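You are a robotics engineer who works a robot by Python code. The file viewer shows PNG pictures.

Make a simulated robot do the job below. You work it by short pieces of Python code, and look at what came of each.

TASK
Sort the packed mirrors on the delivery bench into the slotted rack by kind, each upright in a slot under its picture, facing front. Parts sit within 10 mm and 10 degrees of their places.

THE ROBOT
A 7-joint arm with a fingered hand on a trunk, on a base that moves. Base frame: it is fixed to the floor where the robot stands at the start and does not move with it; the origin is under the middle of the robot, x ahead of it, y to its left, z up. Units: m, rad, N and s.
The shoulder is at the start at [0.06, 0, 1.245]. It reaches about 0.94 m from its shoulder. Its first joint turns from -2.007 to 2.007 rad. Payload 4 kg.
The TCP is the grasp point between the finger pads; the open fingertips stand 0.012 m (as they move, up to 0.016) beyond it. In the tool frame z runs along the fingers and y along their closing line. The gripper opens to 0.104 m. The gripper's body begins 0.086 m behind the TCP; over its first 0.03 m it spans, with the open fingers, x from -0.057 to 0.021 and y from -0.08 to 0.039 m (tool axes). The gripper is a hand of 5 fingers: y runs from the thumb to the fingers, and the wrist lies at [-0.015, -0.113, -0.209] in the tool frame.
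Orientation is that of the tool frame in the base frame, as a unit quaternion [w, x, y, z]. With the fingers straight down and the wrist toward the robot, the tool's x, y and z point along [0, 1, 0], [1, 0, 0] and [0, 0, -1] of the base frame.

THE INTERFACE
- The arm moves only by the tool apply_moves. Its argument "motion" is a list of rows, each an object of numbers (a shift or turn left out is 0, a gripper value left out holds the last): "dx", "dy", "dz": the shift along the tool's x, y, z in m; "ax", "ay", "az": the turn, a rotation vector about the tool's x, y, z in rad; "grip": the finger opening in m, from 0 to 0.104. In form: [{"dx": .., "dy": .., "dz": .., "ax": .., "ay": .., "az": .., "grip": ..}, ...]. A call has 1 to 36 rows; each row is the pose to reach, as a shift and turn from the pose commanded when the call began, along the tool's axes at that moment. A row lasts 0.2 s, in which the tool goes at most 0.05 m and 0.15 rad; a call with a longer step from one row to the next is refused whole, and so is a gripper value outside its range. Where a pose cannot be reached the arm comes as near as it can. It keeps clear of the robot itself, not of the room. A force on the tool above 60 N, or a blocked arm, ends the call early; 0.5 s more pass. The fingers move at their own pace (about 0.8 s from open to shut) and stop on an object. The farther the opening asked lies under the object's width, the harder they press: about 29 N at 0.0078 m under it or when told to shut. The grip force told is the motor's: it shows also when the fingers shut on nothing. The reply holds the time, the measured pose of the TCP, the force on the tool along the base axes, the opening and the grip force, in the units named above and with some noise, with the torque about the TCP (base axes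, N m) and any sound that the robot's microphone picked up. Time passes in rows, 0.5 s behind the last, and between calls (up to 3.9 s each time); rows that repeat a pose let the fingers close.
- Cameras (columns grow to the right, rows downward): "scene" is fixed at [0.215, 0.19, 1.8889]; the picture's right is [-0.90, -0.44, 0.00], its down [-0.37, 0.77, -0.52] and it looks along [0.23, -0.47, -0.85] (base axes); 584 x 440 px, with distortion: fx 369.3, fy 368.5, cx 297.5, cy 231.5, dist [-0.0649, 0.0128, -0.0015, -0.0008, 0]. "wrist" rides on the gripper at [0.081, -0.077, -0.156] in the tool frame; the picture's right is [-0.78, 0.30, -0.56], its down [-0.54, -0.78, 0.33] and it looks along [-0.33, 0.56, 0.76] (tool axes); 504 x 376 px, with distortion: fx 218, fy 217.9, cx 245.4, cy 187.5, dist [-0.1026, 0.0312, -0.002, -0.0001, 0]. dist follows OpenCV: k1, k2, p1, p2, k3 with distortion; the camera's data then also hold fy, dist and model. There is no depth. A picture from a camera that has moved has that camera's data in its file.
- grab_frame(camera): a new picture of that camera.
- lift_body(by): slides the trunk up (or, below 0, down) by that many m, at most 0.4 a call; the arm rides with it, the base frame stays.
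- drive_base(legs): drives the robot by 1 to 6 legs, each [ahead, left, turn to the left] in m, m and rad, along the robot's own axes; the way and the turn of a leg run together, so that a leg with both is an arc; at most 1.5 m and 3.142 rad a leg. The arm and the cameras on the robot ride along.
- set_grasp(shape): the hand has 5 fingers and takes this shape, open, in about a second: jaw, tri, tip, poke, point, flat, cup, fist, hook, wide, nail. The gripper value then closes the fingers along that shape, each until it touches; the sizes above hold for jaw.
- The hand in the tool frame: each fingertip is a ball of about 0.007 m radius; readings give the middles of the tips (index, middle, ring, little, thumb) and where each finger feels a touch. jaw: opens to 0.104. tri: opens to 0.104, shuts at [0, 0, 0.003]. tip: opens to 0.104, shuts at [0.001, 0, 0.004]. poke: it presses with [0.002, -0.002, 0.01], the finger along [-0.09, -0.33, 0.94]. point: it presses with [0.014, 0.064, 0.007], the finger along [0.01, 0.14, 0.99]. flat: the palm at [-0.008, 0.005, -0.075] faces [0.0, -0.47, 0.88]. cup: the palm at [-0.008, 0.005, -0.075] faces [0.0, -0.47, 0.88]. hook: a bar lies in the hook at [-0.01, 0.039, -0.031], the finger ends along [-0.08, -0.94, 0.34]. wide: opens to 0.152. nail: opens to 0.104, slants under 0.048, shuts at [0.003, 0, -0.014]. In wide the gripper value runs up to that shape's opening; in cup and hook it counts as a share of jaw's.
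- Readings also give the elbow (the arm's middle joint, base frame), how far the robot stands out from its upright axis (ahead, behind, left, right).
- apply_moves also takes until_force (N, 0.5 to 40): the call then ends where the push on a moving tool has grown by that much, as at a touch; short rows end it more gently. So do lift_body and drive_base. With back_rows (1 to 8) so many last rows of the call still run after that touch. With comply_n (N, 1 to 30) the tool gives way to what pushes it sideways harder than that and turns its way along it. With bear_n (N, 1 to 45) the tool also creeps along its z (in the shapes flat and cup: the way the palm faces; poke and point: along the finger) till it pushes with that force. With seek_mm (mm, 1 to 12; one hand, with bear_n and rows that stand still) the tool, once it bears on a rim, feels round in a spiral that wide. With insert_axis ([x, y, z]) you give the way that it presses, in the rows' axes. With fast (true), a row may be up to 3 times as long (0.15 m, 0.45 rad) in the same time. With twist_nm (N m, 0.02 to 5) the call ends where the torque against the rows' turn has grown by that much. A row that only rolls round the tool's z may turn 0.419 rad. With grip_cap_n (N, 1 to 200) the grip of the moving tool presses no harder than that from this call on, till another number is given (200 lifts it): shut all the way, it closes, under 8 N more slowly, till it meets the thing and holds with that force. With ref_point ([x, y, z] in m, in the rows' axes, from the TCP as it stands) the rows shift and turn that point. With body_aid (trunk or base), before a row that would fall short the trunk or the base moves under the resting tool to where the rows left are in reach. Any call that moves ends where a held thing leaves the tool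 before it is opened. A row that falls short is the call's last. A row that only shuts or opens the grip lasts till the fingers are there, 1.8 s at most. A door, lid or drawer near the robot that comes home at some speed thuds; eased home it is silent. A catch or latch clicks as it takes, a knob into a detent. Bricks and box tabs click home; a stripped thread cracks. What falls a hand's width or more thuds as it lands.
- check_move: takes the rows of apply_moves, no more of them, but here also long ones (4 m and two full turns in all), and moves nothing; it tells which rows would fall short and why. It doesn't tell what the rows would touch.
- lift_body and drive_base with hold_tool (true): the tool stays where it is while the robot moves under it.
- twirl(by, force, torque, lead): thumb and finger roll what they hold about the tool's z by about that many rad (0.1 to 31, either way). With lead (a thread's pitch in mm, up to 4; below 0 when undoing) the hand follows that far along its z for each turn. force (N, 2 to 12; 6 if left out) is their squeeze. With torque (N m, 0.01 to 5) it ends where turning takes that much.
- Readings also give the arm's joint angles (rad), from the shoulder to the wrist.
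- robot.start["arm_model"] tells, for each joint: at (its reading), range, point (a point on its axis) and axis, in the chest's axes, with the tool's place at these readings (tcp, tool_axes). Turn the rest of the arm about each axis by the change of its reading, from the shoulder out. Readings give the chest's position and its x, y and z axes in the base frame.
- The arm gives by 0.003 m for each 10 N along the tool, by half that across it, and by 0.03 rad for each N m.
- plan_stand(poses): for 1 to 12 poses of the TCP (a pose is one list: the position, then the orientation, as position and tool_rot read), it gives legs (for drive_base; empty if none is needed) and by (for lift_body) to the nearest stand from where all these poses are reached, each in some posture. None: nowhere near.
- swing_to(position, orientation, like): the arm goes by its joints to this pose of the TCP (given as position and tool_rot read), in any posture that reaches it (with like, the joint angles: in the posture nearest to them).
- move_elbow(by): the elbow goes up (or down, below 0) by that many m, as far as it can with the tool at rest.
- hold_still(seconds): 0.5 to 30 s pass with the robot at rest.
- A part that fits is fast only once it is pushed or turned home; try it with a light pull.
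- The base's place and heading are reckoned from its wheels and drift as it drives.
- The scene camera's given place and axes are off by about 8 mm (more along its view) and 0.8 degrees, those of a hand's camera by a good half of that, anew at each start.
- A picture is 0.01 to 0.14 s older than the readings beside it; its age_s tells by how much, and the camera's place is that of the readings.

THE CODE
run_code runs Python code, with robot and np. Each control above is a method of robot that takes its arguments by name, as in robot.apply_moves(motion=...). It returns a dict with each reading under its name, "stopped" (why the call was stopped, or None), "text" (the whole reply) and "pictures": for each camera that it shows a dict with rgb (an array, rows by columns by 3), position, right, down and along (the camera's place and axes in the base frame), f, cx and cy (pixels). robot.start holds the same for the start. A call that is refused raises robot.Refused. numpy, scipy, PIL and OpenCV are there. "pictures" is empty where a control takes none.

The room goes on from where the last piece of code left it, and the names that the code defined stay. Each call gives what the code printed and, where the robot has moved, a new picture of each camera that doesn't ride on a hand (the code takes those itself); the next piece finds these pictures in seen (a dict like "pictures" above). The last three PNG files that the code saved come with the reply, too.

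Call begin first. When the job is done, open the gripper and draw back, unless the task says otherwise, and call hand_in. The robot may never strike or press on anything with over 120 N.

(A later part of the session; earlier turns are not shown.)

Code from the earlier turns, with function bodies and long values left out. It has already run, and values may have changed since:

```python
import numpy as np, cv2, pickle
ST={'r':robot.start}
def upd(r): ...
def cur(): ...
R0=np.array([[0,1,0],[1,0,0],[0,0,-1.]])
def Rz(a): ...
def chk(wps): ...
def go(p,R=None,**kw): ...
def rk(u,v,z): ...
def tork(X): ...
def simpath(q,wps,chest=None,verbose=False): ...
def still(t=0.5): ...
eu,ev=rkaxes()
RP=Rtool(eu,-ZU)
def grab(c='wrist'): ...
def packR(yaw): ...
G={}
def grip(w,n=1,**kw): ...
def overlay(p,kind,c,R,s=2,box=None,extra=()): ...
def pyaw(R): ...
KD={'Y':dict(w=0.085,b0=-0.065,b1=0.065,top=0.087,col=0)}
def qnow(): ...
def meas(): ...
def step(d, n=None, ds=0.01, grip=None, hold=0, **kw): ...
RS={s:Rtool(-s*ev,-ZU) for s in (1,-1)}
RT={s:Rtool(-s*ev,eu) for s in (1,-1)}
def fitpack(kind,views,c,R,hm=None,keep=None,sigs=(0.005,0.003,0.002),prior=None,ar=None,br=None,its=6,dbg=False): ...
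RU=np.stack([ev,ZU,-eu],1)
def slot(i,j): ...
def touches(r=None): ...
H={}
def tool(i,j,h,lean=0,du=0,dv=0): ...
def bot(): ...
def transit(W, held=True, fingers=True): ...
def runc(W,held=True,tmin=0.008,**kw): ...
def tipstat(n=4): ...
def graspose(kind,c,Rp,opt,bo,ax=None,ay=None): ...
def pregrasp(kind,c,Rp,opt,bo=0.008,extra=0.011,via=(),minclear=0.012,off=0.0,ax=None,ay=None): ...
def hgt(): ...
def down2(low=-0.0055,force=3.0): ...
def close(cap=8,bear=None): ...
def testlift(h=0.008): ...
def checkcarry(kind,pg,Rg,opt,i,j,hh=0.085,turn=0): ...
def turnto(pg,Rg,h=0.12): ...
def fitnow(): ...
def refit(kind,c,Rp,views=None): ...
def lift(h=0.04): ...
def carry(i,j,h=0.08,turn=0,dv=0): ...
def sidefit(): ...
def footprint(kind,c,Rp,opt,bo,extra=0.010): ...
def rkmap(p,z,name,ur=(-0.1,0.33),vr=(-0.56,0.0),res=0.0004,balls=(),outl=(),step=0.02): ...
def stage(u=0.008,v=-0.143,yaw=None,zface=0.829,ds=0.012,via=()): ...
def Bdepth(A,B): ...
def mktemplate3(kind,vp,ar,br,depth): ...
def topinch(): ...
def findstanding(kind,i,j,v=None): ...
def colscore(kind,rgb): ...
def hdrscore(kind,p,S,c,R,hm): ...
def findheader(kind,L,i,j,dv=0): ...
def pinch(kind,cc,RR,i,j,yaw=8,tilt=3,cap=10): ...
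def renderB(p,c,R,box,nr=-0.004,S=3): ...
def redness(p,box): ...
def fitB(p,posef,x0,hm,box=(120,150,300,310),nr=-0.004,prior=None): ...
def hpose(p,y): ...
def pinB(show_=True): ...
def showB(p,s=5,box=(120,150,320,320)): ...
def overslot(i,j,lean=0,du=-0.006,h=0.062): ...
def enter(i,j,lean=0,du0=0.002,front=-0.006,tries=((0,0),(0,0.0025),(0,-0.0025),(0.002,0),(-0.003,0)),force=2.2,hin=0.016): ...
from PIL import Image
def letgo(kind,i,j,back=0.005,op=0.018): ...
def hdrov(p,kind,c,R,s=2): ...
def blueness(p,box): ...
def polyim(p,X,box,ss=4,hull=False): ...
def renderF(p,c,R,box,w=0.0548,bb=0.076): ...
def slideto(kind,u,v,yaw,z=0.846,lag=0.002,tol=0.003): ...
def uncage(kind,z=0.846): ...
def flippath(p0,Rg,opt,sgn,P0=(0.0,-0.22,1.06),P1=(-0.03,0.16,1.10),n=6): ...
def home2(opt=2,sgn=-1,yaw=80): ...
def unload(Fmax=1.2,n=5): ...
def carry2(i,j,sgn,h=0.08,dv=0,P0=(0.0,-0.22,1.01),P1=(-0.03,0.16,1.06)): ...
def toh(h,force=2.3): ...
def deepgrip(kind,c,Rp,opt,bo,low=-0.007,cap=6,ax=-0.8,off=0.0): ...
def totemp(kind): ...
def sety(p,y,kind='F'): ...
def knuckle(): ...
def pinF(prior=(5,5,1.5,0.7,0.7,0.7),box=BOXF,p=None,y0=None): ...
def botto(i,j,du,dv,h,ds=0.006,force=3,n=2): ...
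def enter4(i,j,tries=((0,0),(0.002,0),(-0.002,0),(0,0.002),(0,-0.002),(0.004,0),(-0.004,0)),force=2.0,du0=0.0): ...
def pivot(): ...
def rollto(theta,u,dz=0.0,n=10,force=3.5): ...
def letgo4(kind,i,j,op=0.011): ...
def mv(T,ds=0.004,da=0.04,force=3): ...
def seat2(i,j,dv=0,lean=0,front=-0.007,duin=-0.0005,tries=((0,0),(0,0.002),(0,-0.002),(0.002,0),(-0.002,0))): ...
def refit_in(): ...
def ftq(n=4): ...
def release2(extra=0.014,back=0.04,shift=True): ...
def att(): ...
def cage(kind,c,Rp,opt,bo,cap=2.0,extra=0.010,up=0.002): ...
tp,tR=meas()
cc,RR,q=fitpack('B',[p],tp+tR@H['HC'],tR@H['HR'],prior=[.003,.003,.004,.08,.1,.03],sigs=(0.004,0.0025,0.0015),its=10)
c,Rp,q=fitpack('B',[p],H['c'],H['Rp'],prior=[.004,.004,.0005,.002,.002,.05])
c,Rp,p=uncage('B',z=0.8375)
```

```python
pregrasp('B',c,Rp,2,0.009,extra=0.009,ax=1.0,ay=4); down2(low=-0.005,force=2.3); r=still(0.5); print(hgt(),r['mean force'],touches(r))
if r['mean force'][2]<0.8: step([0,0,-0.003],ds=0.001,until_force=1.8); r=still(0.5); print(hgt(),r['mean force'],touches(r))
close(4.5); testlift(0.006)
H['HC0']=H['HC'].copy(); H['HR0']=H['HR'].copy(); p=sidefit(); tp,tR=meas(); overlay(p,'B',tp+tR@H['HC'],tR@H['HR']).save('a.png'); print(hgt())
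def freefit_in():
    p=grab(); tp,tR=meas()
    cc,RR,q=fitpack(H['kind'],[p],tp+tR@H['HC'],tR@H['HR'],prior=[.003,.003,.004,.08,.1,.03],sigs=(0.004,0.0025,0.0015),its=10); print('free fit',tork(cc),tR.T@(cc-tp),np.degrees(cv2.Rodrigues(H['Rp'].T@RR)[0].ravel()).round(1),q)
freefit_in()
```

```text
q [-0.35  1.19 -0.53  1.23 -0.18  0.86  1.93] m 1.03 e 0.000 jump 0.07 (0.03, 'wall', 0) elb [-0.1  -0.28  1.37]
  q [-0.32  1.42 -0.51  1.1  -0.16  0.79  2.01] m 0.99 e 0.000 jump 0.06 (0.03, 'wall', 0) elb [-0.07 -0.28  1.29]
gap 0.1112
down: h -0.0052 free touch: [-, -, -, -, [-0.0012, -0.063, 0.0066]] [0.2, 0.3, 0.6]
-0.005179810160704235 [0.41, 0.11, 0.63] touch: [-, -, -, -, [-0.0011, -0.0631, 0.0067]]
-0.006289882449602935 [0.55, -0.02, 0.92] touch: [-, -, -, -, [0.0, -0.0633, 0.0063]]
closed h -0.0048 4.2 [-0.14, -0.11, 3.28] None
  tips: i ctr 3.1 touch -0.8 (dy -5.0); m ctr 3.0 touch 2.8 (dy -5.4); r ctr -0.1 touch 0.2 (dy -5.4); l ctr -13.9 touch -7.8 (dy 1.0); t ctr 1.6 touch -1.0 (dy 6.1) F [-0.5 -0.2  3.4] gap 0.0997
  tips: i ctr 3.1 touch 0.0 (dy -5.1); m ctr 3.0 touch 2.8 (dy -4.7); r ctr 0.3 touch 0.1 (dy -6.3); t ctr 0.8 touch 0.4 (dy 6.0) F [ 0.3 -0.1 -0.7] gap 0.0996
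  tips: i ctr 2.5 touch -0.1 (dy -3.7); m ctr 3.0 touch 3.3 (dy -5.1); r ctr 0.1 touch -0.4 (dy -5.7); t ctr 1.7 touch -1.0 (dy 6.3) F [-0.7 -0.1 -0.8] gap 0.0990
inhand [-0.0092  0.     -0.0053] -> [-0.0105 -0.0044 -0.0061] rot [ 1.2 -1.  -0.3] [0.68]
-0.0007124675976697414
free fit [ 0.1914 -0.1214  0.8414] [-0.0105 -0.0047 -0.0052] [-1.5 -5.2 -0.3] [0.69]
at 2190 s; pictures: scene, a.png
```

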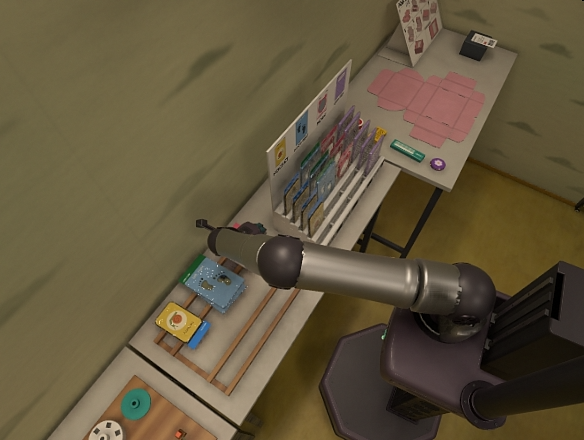

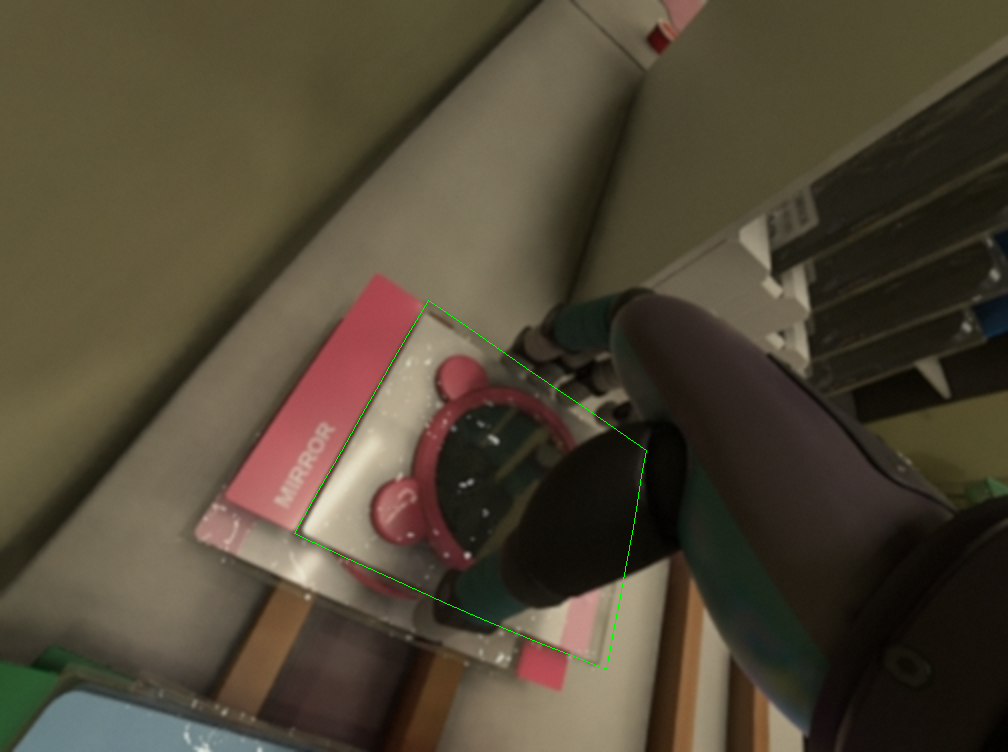

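```python
step([0,0,0.004],ds=0.002); tipstat(3); freefit_in(); print(hgt())
```

```text
tips: i ctr 4.0 touch -2.5 (dy -5.6); m ctr 3.0 touch 2.8 (dy -4.9); r ctr 0.1 touch 0.3 (dy -5.7); t ctr 1.7 touch -1.3 (dy 5.6) F [-0.  -0.  -0.6] gap 0.0994
free fit [ 0.1905 -0.122   0.8448] [-0.0103 -0.0048 -0.005 ] [-2.4 -4.3  0.1] [0.69]
0.0029511616080403202
at 2192 s; pictures: scene
```

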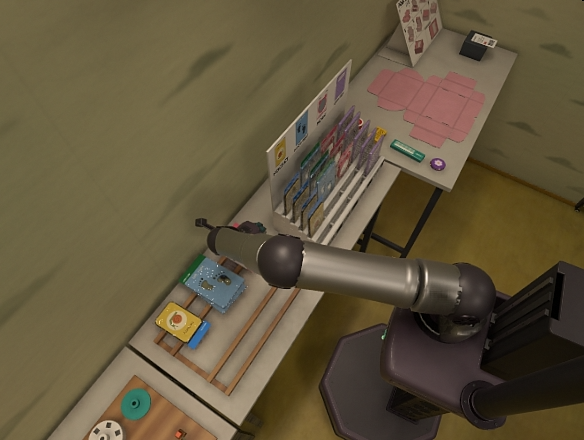

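```python
c,Rp=stage(u=0.005,v=-0.20,via=((0.008,-0.13,-5.5),))[:2]; print(tork(c),pyaw(Rp)); p=grab(); G['B4']=(c,Rp)
rkmap(p,0.823,'a.png',ur=(-0.1,0.13),vr=(-0.32,-0.08),res=0.0003,balls=footprint('B',c,Rp,1,-0.002),outl=[('B',c,Rp)])
```

```text
set down at face z 0.8336 True touch: [[0.0069, 0.0465, -0.0002], [-0.0106, 0.0485, 0.0028], [-0.0277, 0.0501, 0.0024], -, [0.001, -0.0547, -0.0003]]
refit [-0.0004  0.0013 -0.    ] -5.5 [0.67]
[ 0.0045 -0.2013  0.829 ] -5.528726209754829
at 2209 s; pictures: scene, a.png
```

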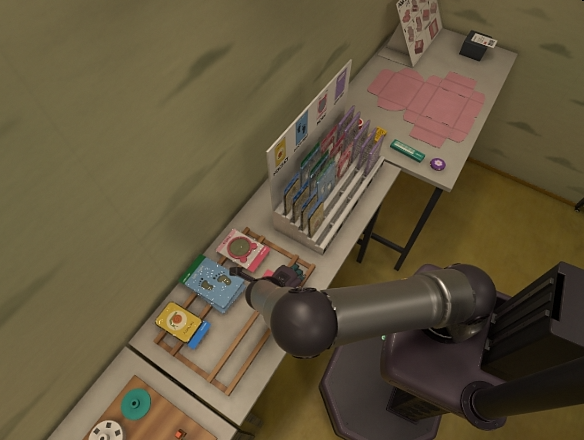

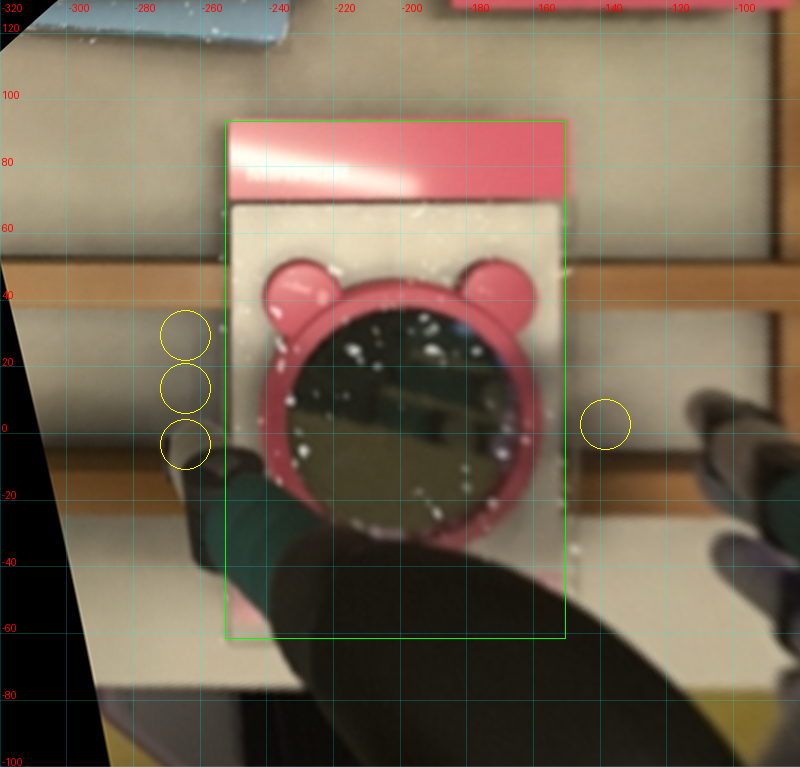

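```python
tp,tR=cur(); runc([(tp+[0,0,0.08],tR),(rk(0.19,-0.14,0.96),Rz(-95)@R0)],held=False); still()
p=grab(); r=fitpack('B',[p],rk(0.217,-0.135,0.829),packR(175),sigs=(0.008,0.005,0.003,0.0015),prior=[.006,.006,.0005,.002,.002,.08]); print('B5',tork(r[0]),pyaw(r[1]),r[2]); G['B5']=(np.r_[r[0][:2],0.829],packR(pyaw(r[1])))
c,Rp=G['B5']
rkmap(p,0.821,'a.png',ur=(0.08,0.33),vr=(-0.24,-0.03),res=0.0003,balls=footprint('B',c,Rp,1,0.0),outl=[('B',c,Rp)])
for ay in (3,0):
    pg,Rg=graspose('B',c,Rp,1,0.0,ax=-0.8,ay=ay); q,o=simpath(qnow(),[(pg+[0,0,0.05],Rg),(pg,Rg)]); print(ay,tork(pg),o[-1][1])
for sgn in (1,-1):
    W=flippath(pg,Rg,1,sgn,(0.0,-0.24,1.07),(-0.035,0.2,1.115))+[(rk(-0.02,0.28,1.06),RT[1]),(rk(*(slot(0,2)+[0,0,0.066])),RT[1])]
    print('sgn',sgn); q2,o=simpath(q,W,verbose=True)
```

```text
B5 [ 0.2203 -0.1344  0.8286] 173.82259147610452 [0.74]
3 [ 0.2203 -0.1344  0.829 ] (0.006, 'wall', 0)
0 [ 0.2203 -0.1344  0.829 ] (-0.003, 'wall', 0)
sgn 1
  q [-0.35  1.23 -0.57  1.03 -0.12  1.09  1.85] m 0.86 e 0.000 jump 0.07 (-0.003, 'wall', 0) elb [-0.09 -0.29  1.36]
  q [-0.94  0.7  -0.68  1.8  -0.2   1.07  2.13] m 0.85 e 0.000 jump 0.12 (0.021, 'wall', 0) elb [-0.27 -0.33  1.51]
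  q [-1.13  0.78 -0.83  2.02 -0.61  0.87  2.16] m 0.63 e 0.000 jump 0.07 (0.223, 'wall', 0) elb [-0.31 -0.37  1.49]
  q [-1.35  1.14 -1.06  2.3  -1.1   0.48  2.49] m 0.35 e 0.000 jump 0.10 (0.203, 'p10', 2) elb [-0.35 -0.46  1.39]
  q [-1.89  2.55 -0.98  2.51 -0.68 -0.47  2.72] m 0.06 e 0.000 jump 0.48 (0.163, 'p10', 2) elb [-0.47 -0.32  0.95]
  q [-1.32  2.67 -0.75  2.44  1.11 -0.99  1.16] m 0.04 e 0.000 jump 0.40 (0.15, 'p10', 2) elb [-0.37 -0.3   0.93]
  q [ 0.03  2.67 -1.65  2.08  1.35 -1.8   0.89] m 0.04 e 0.000 jump 0.27 (0.118, 'table', 10) elb [-0.23 -0.15  0.93]
  q [ 0.88  2.61 -2.53  1.68  1.54 -1.97  0.6 ] m 0.04 e 0.032 jump 0.24 (0.115, 'table', 10) elb [-0.26 -0.02  0.94]
  q [ 0.96  2.49 -2.53  1.32  1.38 -1.97  0.34] m 0.04 e 0.047 jump 0.10 (0.117, 'p03', 2) elb [-0.25  0.02  0.96]
  q [ 1.12  2.39 -2.53  0.62  1.03 -1.97 -0.31] m 0.04 e 0.045 jump 0.21 (0.033, 'w0', 2) elb [-0.27  0.06  0.99]
sgn -1
  q [-0.35  1.23 -0.57  1.03 -0.12  1.09  1.85] m 0.86 e 0.000 jump 0.07 (-0.003, 'wall', 0) elb [-0.09 -0.29  1.36]
  q [-0.94  0.7  -0.68  1.8  -0.2   1.07  2.13] m 0.85 e 0.000 jump 0.12 (0.021, 'wall', 0) elb [-0.27 -0.33  1.51]
  q [-0.58  0.53 -0.66  1.9   0.09  1.    1.94] m 0.75 e 0.000 jump 0.07 (0.144, 'board', 0) elb [-0.25 -0.25  1.54]
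  q [-0.13  0.51 -0.63  1.9   0.45  1.1   1.64] m 0.74 e 0.000 jump 0.08 (0.084, 'board', 0) elb [-0.22 -0.18  1.55]
  q [ 0.28  0.64 -0.6   1.82  0.75  1.37  1.47] m 0.64 e 0.000 jump 0.07 (0.095, 'board', 0) elb [-0.18 -0.1   1.52]
  q [ 0.62  0.82 -0.56  1.71  0.98  1.68  1.5 ] m 0.33 e 0.000 jump 0.06 (0.135, 'p21', 0) elb [-0.17 -0.01  1.48]
  q [ 0.88  0.97 -0.5   1.61  1.23  1.91  1.71] m 0.10 e 0.000 jump 0.05 (0.147, 'p21', 0) elb [-0.18  0.06  1.44]
  q [ 1.1   1.05 -0.36  1.59  1.49  1.97  2.05] m 0.04 e 0.000 jump 0.06 (0.161, 'p21', 2) elb [-0.23  0.11  1.42]
  q [ 1.2   1.3  -0.31  1.18  1.55  1.97  2.2 ] m 0.04 e 0.000 jump 0.11 (0.124, 'p03', 2) elb [-0.24  0.16  1.34]
  q [ 1.25  1.81 -0.26  0.64  1.6   1.87  2.23] m 0.05 e 0.000 jump 0.12 (0.044, 'table', 0) elb [-0.25  0.17  1.16]
at 2211 s; pictures: scene, a.png
```

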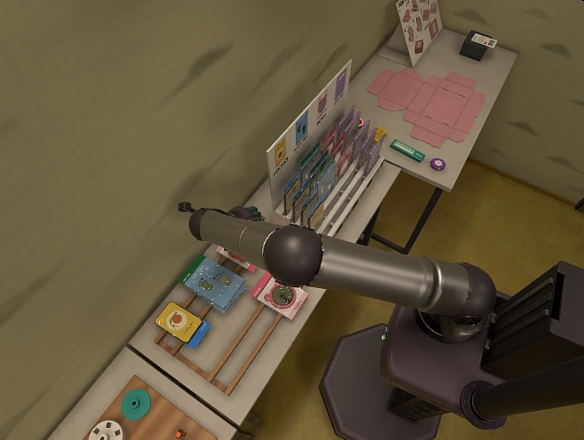

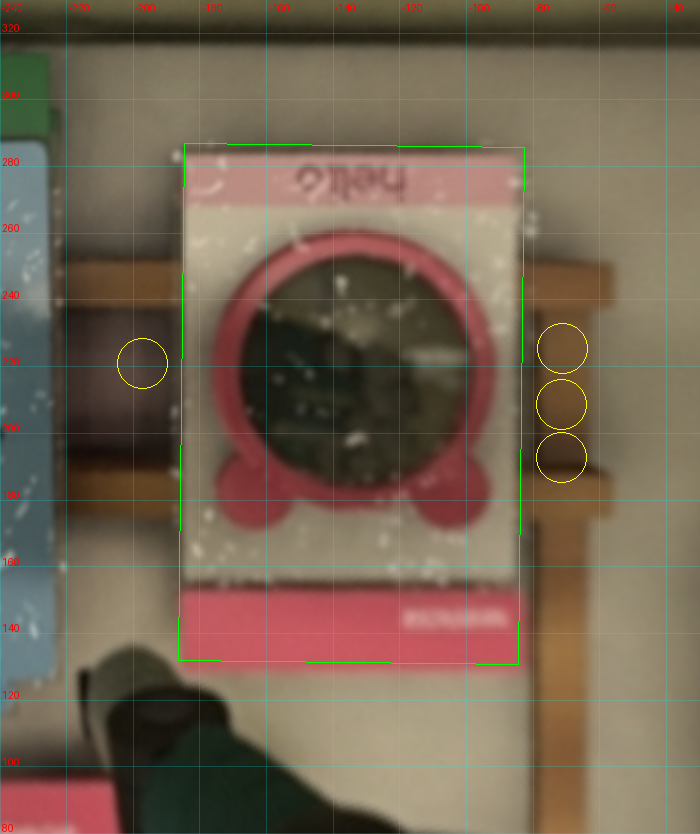

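```python
PM=rk(0.0,-0.28,0.95)
W=[(rk(0.10,-0.2,0.97),Rz(-95)@R0),(PM,Rz(-95)@R0)]+[(PM,Rz(-95-30*k)@R0) for k in range(1,7)]
q,o=simpath(qnow(),W,verbose=True); print(transit(W,False)); print(chk(W[:7])['text'].split('\n')[0][:300])
```

```text
q [-0.65  1.03 -0.59  1.52 -0.13  0.92  2.01] m 0.99 e 0.000 jump 0.09 (0.052, 'wall', 0) elb [-0.17 -0.35  1.42]
  q [-0.91  0.99 -0.56  1.72 -0.09  0.9   2.22] m 0.78 e 0.000 jump 0.05 (0.139, 'wall', 0) elb [-0.23 -0.39  1.43]
  q [-0.8   1.06 -0.56  1.54  0.14  1.2   2.45] m 0.55 e 0.000 jump 0.06 (0.191, 'wall', 0) elb [-0.2  -0.38  1.41]
  q [-0.67  1.1  -0.56  1.43  0.38  1.39  2.73] m 0.27 e 0.000 jump 0.05 (0.187, 'wall', 0) elb [-0.17 -0.36  1.4 ]
  q [-0.63  1.16 -0.7   1.41  0.72  1.52  2.96] m 0.04 e 0.000 jump 0.12 (0.166, 'wall', 18) elb [-0.15 -0.36  1.38]
  q [-0.83  1.56 -1.33  1.57  1.5   1.97  2.96] m 0.04 e 0.024 jump 0.24 (0.165, 'wall', 18) elb [-0.18 -0.42  1.24]
  q [-1.09  1.44 -1.49  1.82  1.77  1.93  2.96] m 0.04 e 0.211 jump 0.79 (0.154, 'board', 18) elb [-0.26 -0.46  1.29]
  q [ 0.92  1.44  1.22  1.88  2.11 -0.69  2.27] m 0.04 e 0.297 jump 1.07 (0.155, 'board', 17) elb [-0.15  0.11  1.29]
[(0.066, 'board'), (0.136, 'p30'), (0.139, 'table'), (0.139, 'table'), (0.139, 'table'), (0.139, 'table'), (0.139, 'table'), (0.139, 'table')]
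would fall short: row 6, 7 (row 6: joint 6, 7 at its end (1 is at the shoulder); short by 0.0 m and 0.087 rad; another posture of the arm reaches the last pose; with body_aid the robot looks for a place from which the rows are in reach)
at 2211 s; pictures: scene
```

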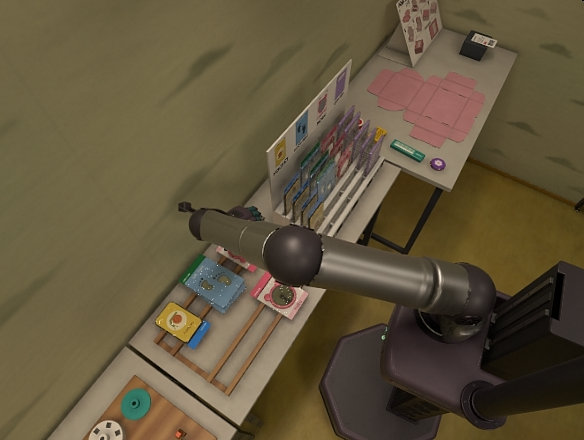

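```python
for PM in (rk(0.0,-0.28,0.95),rk(0.0,-0.22,0.90),rk(0.0,-0.22,1.0)):
    W=[(rk(0.10,-0.2,0.97),Rz(-95)@R0),(PM,Rz(-95)@R0)]+[(PM,Rz(-95+30*k)@R0) for k in range(1,7)]
    print(tork(PM)); q,o=simpath(qnow(),W,verbose=True); print(chk(W[:7]+[(PM,Rz(80)@R0)])['text'].split('\n')[0][:300])
```

```text
[ 0.   -0.28  0.95]
  q [-0.65  1.03 -0.59  1.52 -0.13  0.92  2.01] m 0.99 e 0.000 jump 0.09 (0.052, 'wall', 0) elb [-0.17 -0.35  1.42]
  q [-0.91  0.99 -0.56  1.72 -0.09  0.9   2.22] m 0.78 e 0.000 jump 0.05 (0.139, 'wall', 0) elb [-0.23 -0.39  1.43]
  q [-1.02  0.93 -0.6   1.92 -0.33  0.52  2.04] m 0.73 e 0.000 jump 0.07 (0.208, 'table', 2) elb [-0.27 -0.39  1.45]
  q [-1.13  0.96 -0.75  2.11 -0.59  0.04  1.9 ] m 0.55 e 0.000 jump 0.09 (0.208, 'table', 2) elb [-0.29 -0.41  1.44]
  q [-1.2   1.13 -0.98  2.21 -0.69 -0.55  1.63] m 0.44 e 0.000 jump 0.10 (0.208, 'table', 2) elb [-0.3  -0.45  1.39]
  q [-1.07  1.23 -1.06  2.2  -0.8  -1.05  1.24] m 0.43 e 0.000 jump 0.09 (0.208, 'table', 2) elb [-0.26 -0.44  1.36]
  q [-0.91  1.3  -1.12  2.07 -1.03 -1.41  0.9 ] m 0.47 e 0.000 jump 0.07 (0.203, 'p20', 4) elb [-0.21 -0.43  1.33]
  q [-0.82  1.37 -1.16  1.88 -1.26 -1.66  0.59] m 0.35 e 0.000 jump 0.05 (0.17, 'board', 18) elb [-0.18 -0.41  1.31]
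every row is in reach
[ 0.   -0.22  0.9 ]
  q [-0.65  1.03 -0.59  1.52 -0.13  0.92  2.01] m 0.99 e 0.000 jump 0.09 (0.052, 'wall', 0) elb [-0.17 -0.35  1.42]
  q [-0.82  1.09 -0.55  1.78 -0.09  0.7   2.19] m 0.81 e 0.000 jump 0.06 (0.139, 'wall', 0) elb [-0.2  -0.39  1.4 ]
  q [-0.94  1.09 -0.63  1.98 -0.32  0.29  2.04] m 0.67 e 0.000 jump 0.08 (0.158, 'table', 2) elb [-0.23 -0.41  1.4 ]
  q [-1.08  1.21 -0.81  2.14 -0.5  -0.24  1.88] m 0.51 e 0.000 jump 0.10 (0.158, 'table', 2) elb [-0.26 -0.44  1.37]
  q [-1.08  1.41 -0.98  2.22 -0.53 -0.83  1.57] m 0.44 e 0.000 jump 0.10 (0.158, 'table', 2) elb [-0.26 -0.46  1.3 ]
  q [-0.95  1.54 -1.08  2.17 -0.64 -1.32  1.21] m 0.44 e 0.000 jump 0.09 (0.152, 'p10', 3) elb [-0.21 -0.44  1.25]
  q [-0.82  1.65 -1.19  2.02 -0.81 -1.68  0.88] m 0.33 e 0.000 jump 0.07 (0.129, 'p10', 4) elb [-0.18 -0.42  1.21]
  q [-0.75  1.75 -1.31  1.83 -0.99 -1.93  0.57] m 0.08 e 0.000 jump 0.05 (0.11, 'p30', 18) elb [-0.16 -0.4   1.18]
every row is in reach
[ 0.   -0.22  1.  ]
  q [-0.65  1.03 -0.59  1.52 -0.13  0.92  2.01] m 0.99 e 0.000 jump 0.09 (0.052, 'wall', 0) elb [-0.17 -0.35  1.42]
  q [-0.87  0.84 -0.64  1.85 -0.16  0.86  2.12] m 0.80 e 0.000 jump 0.09 (0.144, 'wall', 0) elb [-0.24 -0.36  1.48]
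  q [-0.96  0.77 -0.69  2.05 -0.42  0.48  1.95] m 0.60 e 0.000 jump 0.07 (0.222, 'p20', 2) elb [-0.27 -0.35  1.49]
  q [-1.06  0.79 -0.86  2.22 -0.7  -0.    1.79] m 0.43 e 0.000 jump 0.09 (0.211, 'p10', 2) elb [-0.29 -0.37  1.49]
  q [-1.05  0.91 -1.05  2.3  -0.84 -0.58  1.47] m 0.35 e 0.000 jump 0.10 (0.2, 'p20', 2) elb [-0.27 -0.39  1.45]
  q [-0.86  0.97 -1.08  2.25 -1.05 -1.02  1.09] m 0.35 e 0.000 jump 0.08 (0.19, 'p20', 2) elb [-0.22 -0.38  1.44]
  q [-0.7   1.02 -1.08  2.1  -1.32 -1.33  0.78] m 0.42 e 0.000 jump 0.06 (0.174, 'p20', 3) elb [-0.18 -0.36  1.42]
  q [-0.61  1.09 -1.06  1.9  -1.59 -1.54  0.5 ] m 0.47 e 0.000 jump 0.05 (0.131, 'board', 18) elb [-0.15 -0.34  1.4 ]
every row is in reach
at 2211 s; pictures: scene
```

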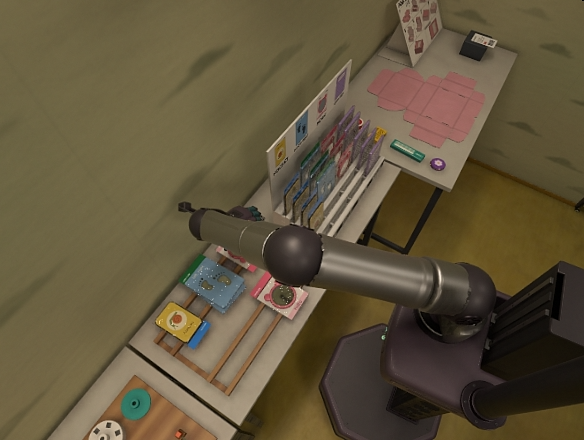

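```python
PM=rk(0.0,-0.24,0.98)
W=[(rk(0.10,-0.2,0.98),Rz(-95)@R0),(PM,Rz(-95)@R0)]+[(PM,Rz(-95+30*k)@R0) for k in range(1,7)]
runc(W[:5],held=False,da=0.09); print(qnow()); runc(W[5:],held=False,da=0.09); print(qnow()); print(meas()[0]-PM)
c,Rp=G['B4']; pg,Rg=graspose('B',c,Rp,1,-0.002)
checkcarry('B',pg,Rg,1,0,1,hh=0.064); checkcarry('B',pg,Rg,1,0,2,hh=0.064)
turnto(pg,Rg); c,Rp=refit('B',c,Rp)[:2]; print(tork(c),pyaw(Rp))
```

```text
[-1.08   0.998 -1.012  2.274 -0.777 -0.585  1.497]
[-0.681  1.187 -1.098  1.899 -1.471 -1.573  0.515]
[ 0.0008 -0.0013 -0.0005]
carry: every row is in reach margin 0.04 clear []
carry: every row is in reach margin 0.04 clear []
q [-0.532  1.274 -1.047  1.82  -1.496 -1.623  0.461]
refit [-0.0007 -0.0001  0.0001] -5.9 [0.71]
[ 0.0038 -0.2011  0.829 ] -5.928717879393344
at 2222 s; pictures: scene
```

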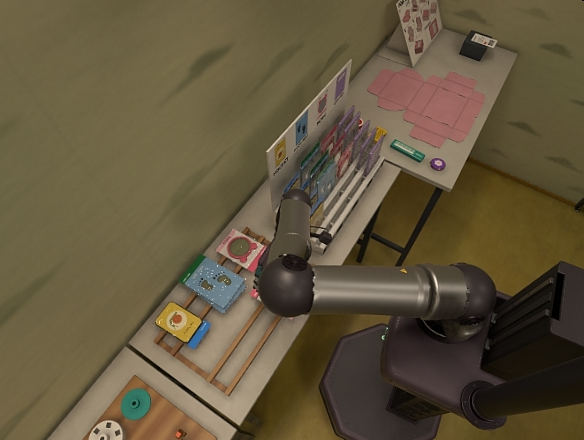

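```python
p0=meas()[0]; r=upd(robot.move_elbow(by=0.12)); print(r['stopped'],r['text'][:200]); print(qnow(),meas()[0]-p0,cur()[0]-p0)
checkcarry('B',pg,Rg,1,0,1,hh=0.064)
```

```text
None t: 2223.6
position: [0.4424, -0.1537, 0.9499]
tool_rot: [-0.027, 0.046, 0.998, 0.012]
contact_force: [-0.4, 0.2, 0.2]
ft_torque: [0.0, -0.04, 0.02]
width: 0.1097
grip_force: 0.2
shape: wide
fingertips
[-0.019  0.892 -0.323  1.82  -1.997 -1.044  0.567] [0.0002 0.     0.0001] [ 0.001  -0.0007 -0.0006]
carry: every row is in reach margin 0.23 clear []
at 2224 s; pictures: scene
```

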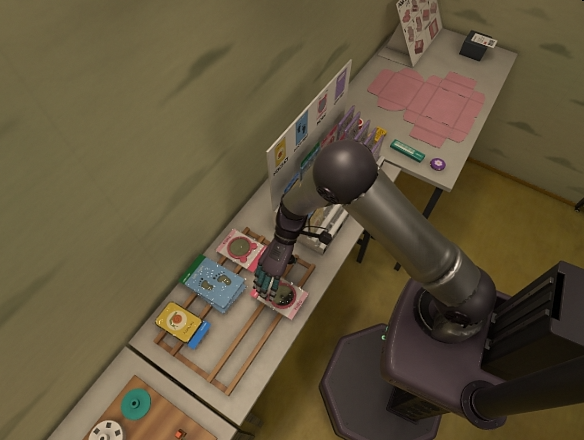

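```python
def deepgrip(kind,c,Rp,opt,bo,low=-0.007,cap=6,ax=-0.8,off=0.0,ay=3):
    pregrasp(kind,c,Rp,opt,bo,extra=0.010,ax=ax,ay=ay if kind!='Y' else None,off=off); down2(low=low+0.0015,force=2.3); toh(low)
    close(cap); testlift(0.012)
    H['HC0']=H['HC'].copy(); H['HR0']=H['HR'].copy(); p=sidefit(); tp,tR=meas(); overlay(p,kind,tp+tR@H['HC'],tR@H['HR']).save('a.png')
deepgrip('B',c,Rp,1,-0.001,low=-0.0075,ay=4)
```

```text
q [-0.02  0.95 -0.31  1.79 -1.97 -1.03  0.56] m 0.86 e 0.000 jump 0.06 (0.105, 'board', 18) elb [-0.11 -0.17  1.44]
  q [ 0.04  1.21 -0.24  1.66 -1.87 -0.94  0.42] m 0.89 e 0.000 jump 0.07 (0.049, 'p20', 18) elb [-0.06 -0.16  1.36]
gap 0.112
down: h -0.0071 free no touch [-0.4, -0.2, 0.7]
h -0.0071
closed h -0.0069 5.9 [-0.16, -0.3, 0.54] None
  tips: i ctr 3.6 touch -4.0 (dy -7.3); m ctr 3.4 touch 4.0 (dy -4.9); r ctr -0.1 touch -0.3 (dy -5.5); t ctr 0.7 touch -5.6 (dy 6.4) F [-0.6 -0.3  1.2] gap 0.1009
  tips: i ctr 5.0 touch -2.8 (dy -7.9); m ctr 3.9 touch 4.0 (dy -5.4); r ctr -0.1 touch 0.1 (dy -5.4); t ctr -0.2 touch -5.0 (dy 7.5) F [-0.3 -0.4 -0.2] gap 0.1023
  tips: i ctr 4.7 touch -3.2 (dy -8.2); m ctr 5.7 touch 3.8 (dy -4.6); r ctr -0.1 touch 0.1 (dy -4.5); t ctr -0.2 touch -4.6 (dy 7.8) F [ 0.  -0.3 -0.2] gap 0.1021
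inhand [-0.002   0.     -0.0072] -> [-0.0026 -0.0048 -0.0064] rot [ 1.1  0.  -1. ] [0.73]
at 2243 s; pictures: scene, a.png
```

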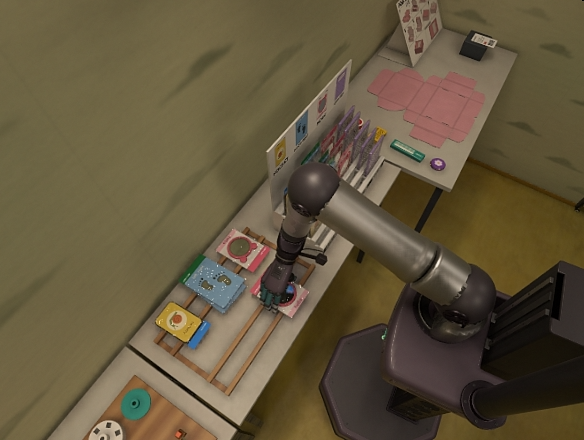

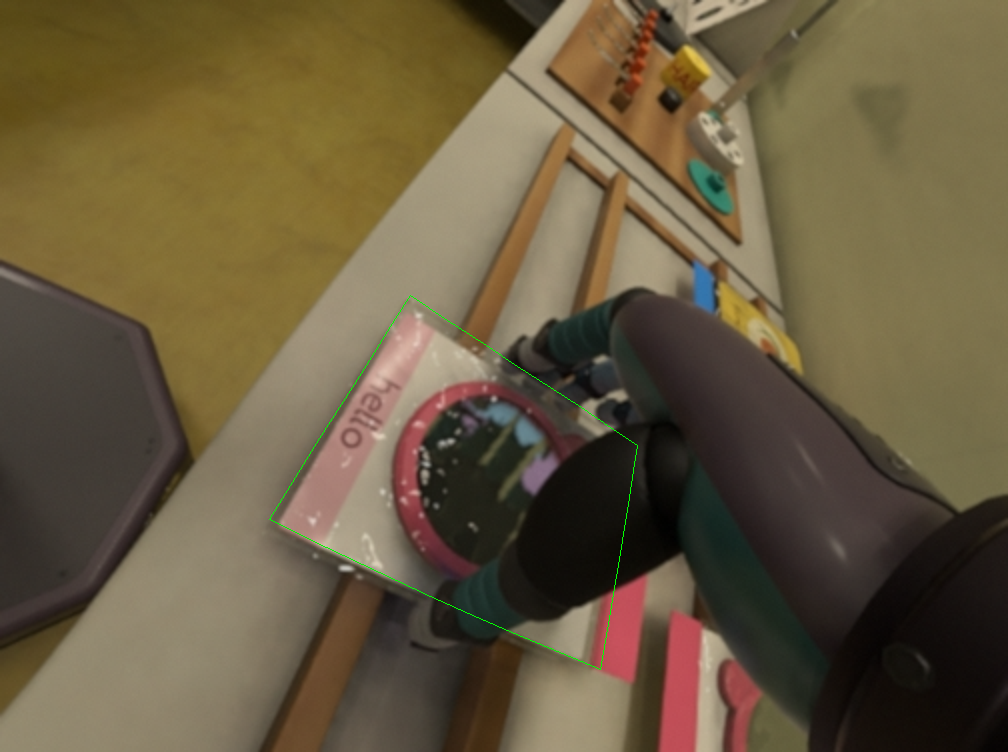

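```python
def refit_in(i=0,j=1):
    H['HC0']=H['HC'].copy(); H['HR0']=H['HR'].copy(); p=sidefit(); d=np.degrees(cv2.Rodrigues(H['HR0'].T@H['HR'])[0].ravel()); print('  bottom',bot()-slot(i,j),'att',att()); ST['drot']=d; return p
def held(r,tag=''):
    if r['stopped'] and 'left the tool' in r['stopped']: raise RuntimeError(tag+': '+r['stopped'])
    return r
def tomouth(i,j,dv=0,lean=1.0,front=-0.011):
    r=held(go(*tool(i,j,0.060,lean,front,dv),ds=0.008,da=0.04,until_force=3)); still(0.5); refit_in(i,j)
    r=held(go(*tool(i,j,0.041,lean,front,dv),ds=0.004,da=0.03,until_force=2))
    if r['stopped']: raise RuntimeError('touch on the way down %s %s'%(bot()-slot(i,j),r['contact_force']))
    still(0.5); p=refit_in(i,j); tipstat(2)
    for k in range(7):
        b0=bot()-slot(i,j)
        if b0[0]>0.0005: print('no wall felt'); break
        r=held(step(eu*0.002)); r=still(0.5); p=refit_in(i,j); print('  F',r['mean force'])
        if ST['drot'][0]<-0.75 or np.array(r['mean force'])@eu<-0.8: print('wall at',bot()-slot(i,j)); break
    return p
lift(); p=carry(0,1); print(bot()-slot(0,1)); p=tomouth(0,1,dv=0.001)
tp,tR=meas(); overlay(p,'B',tp+tR@H['HC'],tR@H['HR']).save('a.png')
```

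```text
inhand [-0.0026 -0.0048 -0.0064] -> [-0.0024 -0.0054 -0.0065] rot [-0.6  0.  -0.5] [0.72]
touch: [[0.0058, 0.0459, -0.0034], [-0.01, 0.0463, 0.0028], [-0.0279, 0.0459, -0.0001], -, [0.0006, -0.0559, -0.005]] [-0.4, -0.8, -0.3]
inhand [-0.0026 -0.0048 -0.0064] -> [-0.001  -0.0048 -0.0081] rot [ 0.1 -0.3  0.3] [0.55]
  tips: i ctr 4.7 touch -3.1 (dy -6.8); m ctr 4.6 touch 3.6 (dy -4.5); r ctr -0.1 touch -0.3 (dy -5.9); t ctr 0.5 touch -5.5 (dy 5.7) F [ 0.2  0.2 -0.5] gap 0.1002
[-0.0085  0.0007  0.079 ]
inhand [-0.001  -0.0048 -0.0081] -> [ 0.0001 -0.0049 -0.0103] rot [-1.  -0.   0.2] [0.56]
  bottom [-0.0127  0.0011  0.0592] att [ 0.1 -0.   0.3]
inhand [ 0.0001 -0.0049 -0.0103] -> [-0.0007 -0.0055 -0.0112] rot [-1.1 -0.   0.6] [0.57]
  bottom [-0.0143  0.0014  0.0425] att [-0.2  0.1  0.3]
  tips: i ctr 4.7 touch -2.8 (dy -6.6); m ctr 4.6 touch 4.3 (dy -4.7); r ctr -0.1 touch -0.2 (dy -5.9); t ctr 0.5 touch -4.5 (dy 5.3) F [-0.2 -0.1 -1. ] gap 0.1002
inhand [-0.0007 -0.0055 -0.0112] -> [-0.0009 -0.006  -0.0105] rot [ 0.1 -0.5  0.4] [0.57]
  bottom [-0.0097  0.0032  0.0427] att [-0.2 -0.5  0.7]
  F [0.07, 0.1, -0.08]
inhand [-0.0009 -0.006  -0.0105] -> [-0.0005 -0.006  -0.0104] rot [ 0.  -0.6  0.1] [0.57]
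  bottom [-0.0063  0.0039  0.0415] att [-0.1 -1.1  0.8]
  F [-0.17, -0.08, -0.42]
inhand [-0.0005 -0.006  -0.0104] -> [ 0.0005 -0.0061 -0.0108] rot [-0.7 -0.4 -0.2] [0.58]
  bottom [-0.0066  0.0043  0.0404] att [-0.8 -1.4  0.5]
  F [-0.15, -0.24, -0.5]
inhand [ 0.0005 -0.0061 -0.0108] -> [ 0.0007 -0.0061 -0.0112] rot [-1.6 -0.5 -0.2] [0.58]
  bottom [-0.0068  0.0038  0.0405] att [-2.4 -2.   0.4]
  F [-0.35, 0.08, -0.81]
wall at [-0.0068  0.0038  0.0405]
at 2263 s; pictures: scene, a.png
```

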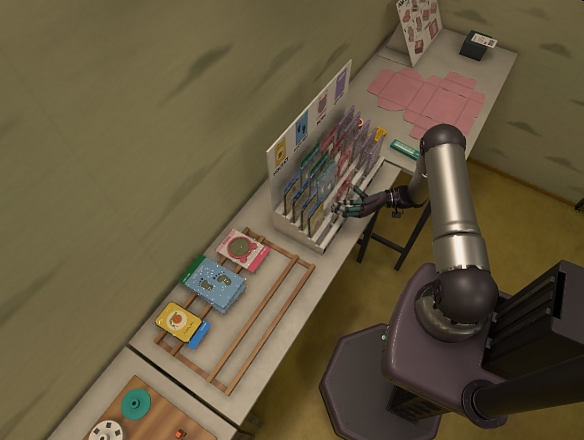

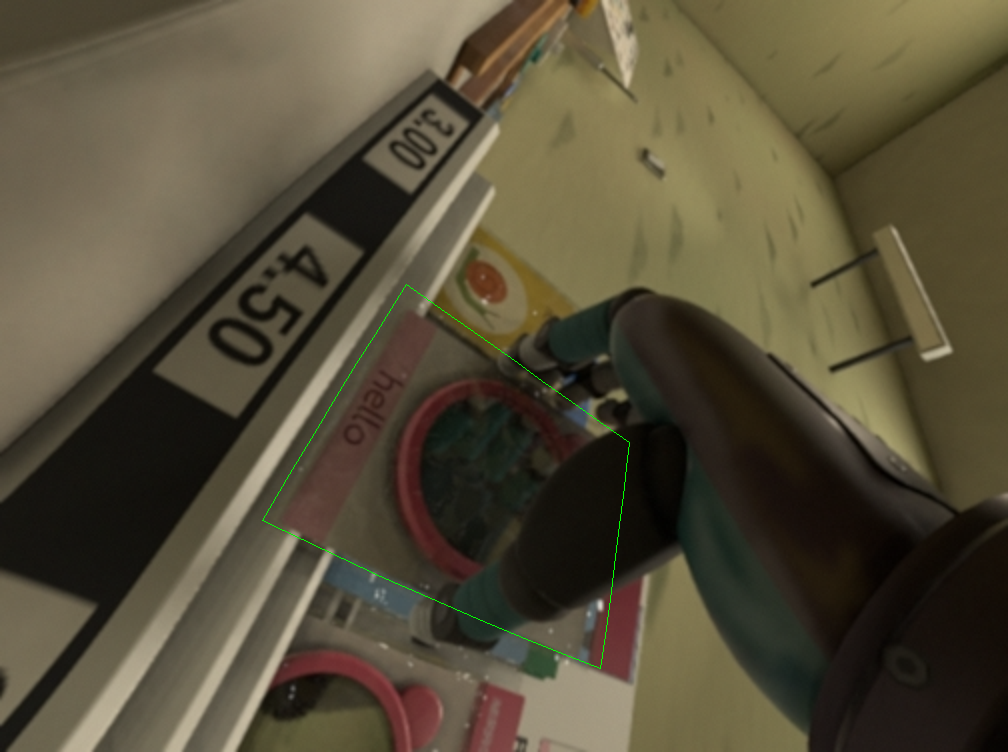

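```python
import inspect
names="grab meas cur fitpack refit survey packR pyaw overlay hdrov sheet rkmap footprint graspose turnto checkcarry pregrasp down2 toh close testlift tipstat hgt cage unload slideto uncage stage deepgrip lift sidefit refit_in freefit_in att carry carry2 flippath seat seat2 tomouth mv held bot tool leanpose release release2 placed unplace totemp topinch findstanding findheader pinch pinB showB pinF sety overslot enter enter4 botto settle knuckle pivot htilt rollto letgo letgo4 home home2 runc transit safe simpath chk go fine step grip shape still must swing upd".split()
print(bot(), att())
```

```text
grab (c='wrist')
meas ()
cur ()
fitpack (kind, views, c, R, hm=None, keep=None, sigs=(0.005, 0.003, 0.0015), prior=None, ar=None, br=None, its=6, dbg=False, org=(0, 0, 0))
refit (kind, c, Rp, views=None)
survey (name='a.png', z=0.85, show=True)
packR (yaw)
pyaw (R)
overlay (p, kind, c, R, s=2, box=None, extra=())
hdrov (p, kind, c, R, s=2)
sheet (ims, name, cols=3, s=1.0)
rkmap (p, z, name, ur=(-0.1, 0.33), vr=(-0.56, 0.0), res=0.0004, balls=(), outl=(), step=0.02)
footprint (kind, c, Rp, opt, bo, extra=0.01)
graspose (kind, c, Rp, opt, bo, ax=None, ay=None)
turnto (pg, Rg, h=0.12)
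checkcarry (kind, pg, Rg, opt, i, j, hh=0.085, turn=0)
pregrasp (kind, c, Rp, opt, bo=0.008, extra=0.011, via=(), minclear=0.012, off=0.0, ax=None, ay=None)
down2 (low=-0.0055, force=3.0)
toh (h, force=2.3)
close (cap=8, bear=None)
testlift (h=0.008)
tipstat (n=4)
hgt ()
cage (kind, c, Rp, opt, bo, cap=2.0, extra=0.01, up=0.002)
unload (Fmax=1.2, n=5)
slideto (kind, u, v, yaw, z=0.846, lag=0.002, tol=0.003)
uncage (kind, z=0.846)
stage (u=0.008, v=-0.143, yaw=None, zface=0.829, ds=0.012, via=())
deepgrip (kind, c, Rp, opt, bo, low=-0.007, cap=6, ax=-0.8, off=0.0, ay=3)
lift (h=0.04)
sidefit ()
refit_in (i=0, j=1)
freefit_in ()
att ()
carry (i, j, h=0.08, turn=0, dv=0)
carry2 (i, j, sgn, h=0.08, dv=0, P0=(0.0, -0.22, 1.01), P1=(-0.03, 0.16, 1.06))
flippath (p0, Rg, opt, sgn, P0=(0.0, -0.22, 1.06), P1=(-0.03, 0.16, 1.1), n=6)
seat (i, j, dv=0, du=0.001, force=2.5, hend=-0.004)
seat2 (i, j, dv=0, lean=0, front=-0.007, duin=-0.0005, tries=((0, 0), (0, 0.002), (0, -0.002), (0.002, 0), (-0.002, 0)))
mv (T, ds=0.004, da=0.04, force=3)
held (r, tag='')
bot ()
tool (i, j, h, lean=0, du=0, dv=0)
leanpose (kind, i, j, h, lean=0, du=0, dv=0)
release (extra=0.012, back=0.05)
release2 (extra=0.014, back=0.04, shift=True)
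placed (kind, i, j)
unplace (i, j)
totemp (kind)
topinch ()
findstanding (kind, i, j, v=None)
findheader (kind, L, i, j, dv=0)
pinch (kind, cc, RR, i, j, yaw=8, tilt=3, cap=10)
pinB (show_=True)
showB (p, s=5, box=(120, 150, 320, 320))
pinF (prior=(5, 5, 1.5, 0.7, 0.7, 0.7), box=(110, 150, 300, 320), p=None, y0=None)
sety (p, y, kind='F')
overslot (i, j, lean=0, du=-0.006, h=0.062)
enter (i, j, lean=0, du0=0.002, front=-0.006, tries=((0, 0), (0, 0.0025), (0, -0.0025), (0.002, 0), (-0.003, 0)), force=2.2, hin=0.016)
enter4 (i, j, tries=((0, 0), (0.002, 0), (-0.002, 0), (0, 0.002), (0, -0.002), (0.004, 0), (-0.004, 0)), force=2.0, du0=0.0)
botto (i, j, du, dv, h, ds=0.006, force=3, n=2)
settle (i, j, n=4)
knuckle ()
pivot ()
htilt (R)
rollto (theta, u, dz=0.0, n=10, force=3.5)
letgo (kind, i, j, back=0.005, op=0.018)
letgo4 (kind, i, j, op=0.011)
home ()
home2 (opt=2, sgn=-1, yaw=80)
runc (W, held=True, tmin=0.008, **kw)
transit (W, held=True, fingers=True)
safe (wps, verbose=True)
simpath (q, wps, chest=None, verbose=False)
chk (wps)
go (p, R=None, **kw)
fine (p, R, n=2, tol=0.0004, **kw)
step (d, n=None, ds=0.01, grip=None, hold=0, **kw)
grip (w, n=1, **kw)
shape (s)
still (t=0.5)
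must (r, what='')
swing (p, R, like, dry=False)
upd (r)
[-0.0068  0.166   0.854 ] [-2.4 -2.   0.4]
at 2263 s; pictures: none, as the robot has not moved
```

```python
np.set_printoptions(precision=4,suppress=True)
print({k:(v if not isinstance(v,np.ndarray) or v.size<10 else v.shape) for k,v in H.items()})
print(ST.keys()); print(KD); print(G.keys()); print(RT,RP,RS,RU,R0); print(eu,ev,rk(0,0,0))
```

```text
{'kind': 'B', 'c': array([ 0.4445, -0.1533,  0.829 ]), 'Rp': array([[-0.1033,  0.9947,  0.    ],
       [-0.9947, -0.1033,  0.    ],
       [ 0.    ,  0.    ,  1.    ]]), 'opt': 1, 'pg': array([ 0.4435, -0.1532,  0.829 ]), 'Rg': array([[-0.9923,  0.1033, -0.0679],
       [ 0.1021,  0.9946,  0.0211],
       [ 0.0697,  0.014 , -0.9975]]), 'wo': 0.11199999999999999, 'touched': False, 'HC': array([ 0.0007, -0.0061, -0.0112]), 'HR': array([[ 0.0007, -0.9998,  0.0186],
       [-0.9986,  0.0003,  0.0532],
       [-0.0532, -0.0186, -0.9984]]), 'HC0': array([ 0.0005, -0.0061, -0.0108]), 'HR0': array([[-0.0034, -0.9989,  0.0471],
       [-0.999 ,  0.0055,  0.0444],
       [-0.0446, -0.0469, -0.9979]])}
dict_keys(['r', 'piv', 'L', 'y', 'drot'])
{'Y': {'w': 0.085, 'b0': -0.066, 'b1': 0.065, 'top': 0.087, 'col': 0, 't': 0.0085, 'org': (0, 0.0775, -0.00425)}, 'B': {'w': 0.102, 'b0': -0.066, 'b1': 0.066, 'top': 0.089, 'col': 2, 't': 0.0085, 'org': (0, 0.078, -0.00425)}, 'Q': {'w': 0.11, 'b0': -0.072, 'b1': 0.072, 'top': 0.072, 'col': 3, 't': 0.0085, 'org': (0, 0.06, -0.00425)}, 'F': {'w': 0.112, 'b0': -0.0775, 'b1': 0.0775, 'top': 0.1, 'col': 1, 't': 0.0085, 'org': (0, 0.089, -0.00425)}}
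dict_keys(['Y2', 'Y3', 'Y1', 'B1', 'F1', 'Q1', 'B2', 'Q3', 'Q4', 'S', 'Q2', 'B3', 'F3a', 'F2a', 'Y4', 'B4', 'Y5', 'B5'])
{1: array([[ 0.    ,  0.0966,  0.9953],
       [ 0.    ,  0.9953, -0.0966],
       [-1.    ,  0.    ,  0.    ]]), -1: array([[ 0.    , -0.0966,  0.9953],
       [ 0.    , -0.9953, -0.0966],
       [ 1.    ,  0.    ,  0.    ]])} [[ 0.0966  0.9953 -0.    ]
 [ 0.9953 -0.0966 -0.    ]
 [-0.      0.     -1.    ]] {1: array([[-0.9953,  0.0966, -0.    ],
       [ 0.0966,  0.9953, -0.    ],
       [ 0.    ,  0.    , -1.    ]]), -1: array([[ 0.9953, -0.0966, -0.    ],
       [-0.0966, -0.9953, -0.    ],
       [ 0.    ,  0.    , -1.    ]])} [[-0.0966  0.     -0.9953]
 [-0.9953  0.      0.0966]
 [ 0.      1.     -0.    ]] [[ 0.  1.  0.]
 [ 1.  0.  0.]
 [ 0.  0. -1.]]
[ 0.9953 -0.0966  0.    ] [-0.0966 -0.9953  0.    ] [ 0.4213 -0.3531  0.    ]
at 2263 s; pictures: none, as the robot has not moved
```

```python
p=grab(); tp,tR=meas(); overlay(p,'B',tp+tR@H['HC'],tR@H['HR']).save('a.png'); Image.fromarray(grab('scene')['rgb']).resize((1168,880),Image.BICUBIC).save('b.png'); print(tork(tp), bot()-slot(0,1))
```

```text
[0.0028 0.1591 0.9201] [-0.0068  0.0038  0.0405]
at 2263 s; pictures: a.png, b.png
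```

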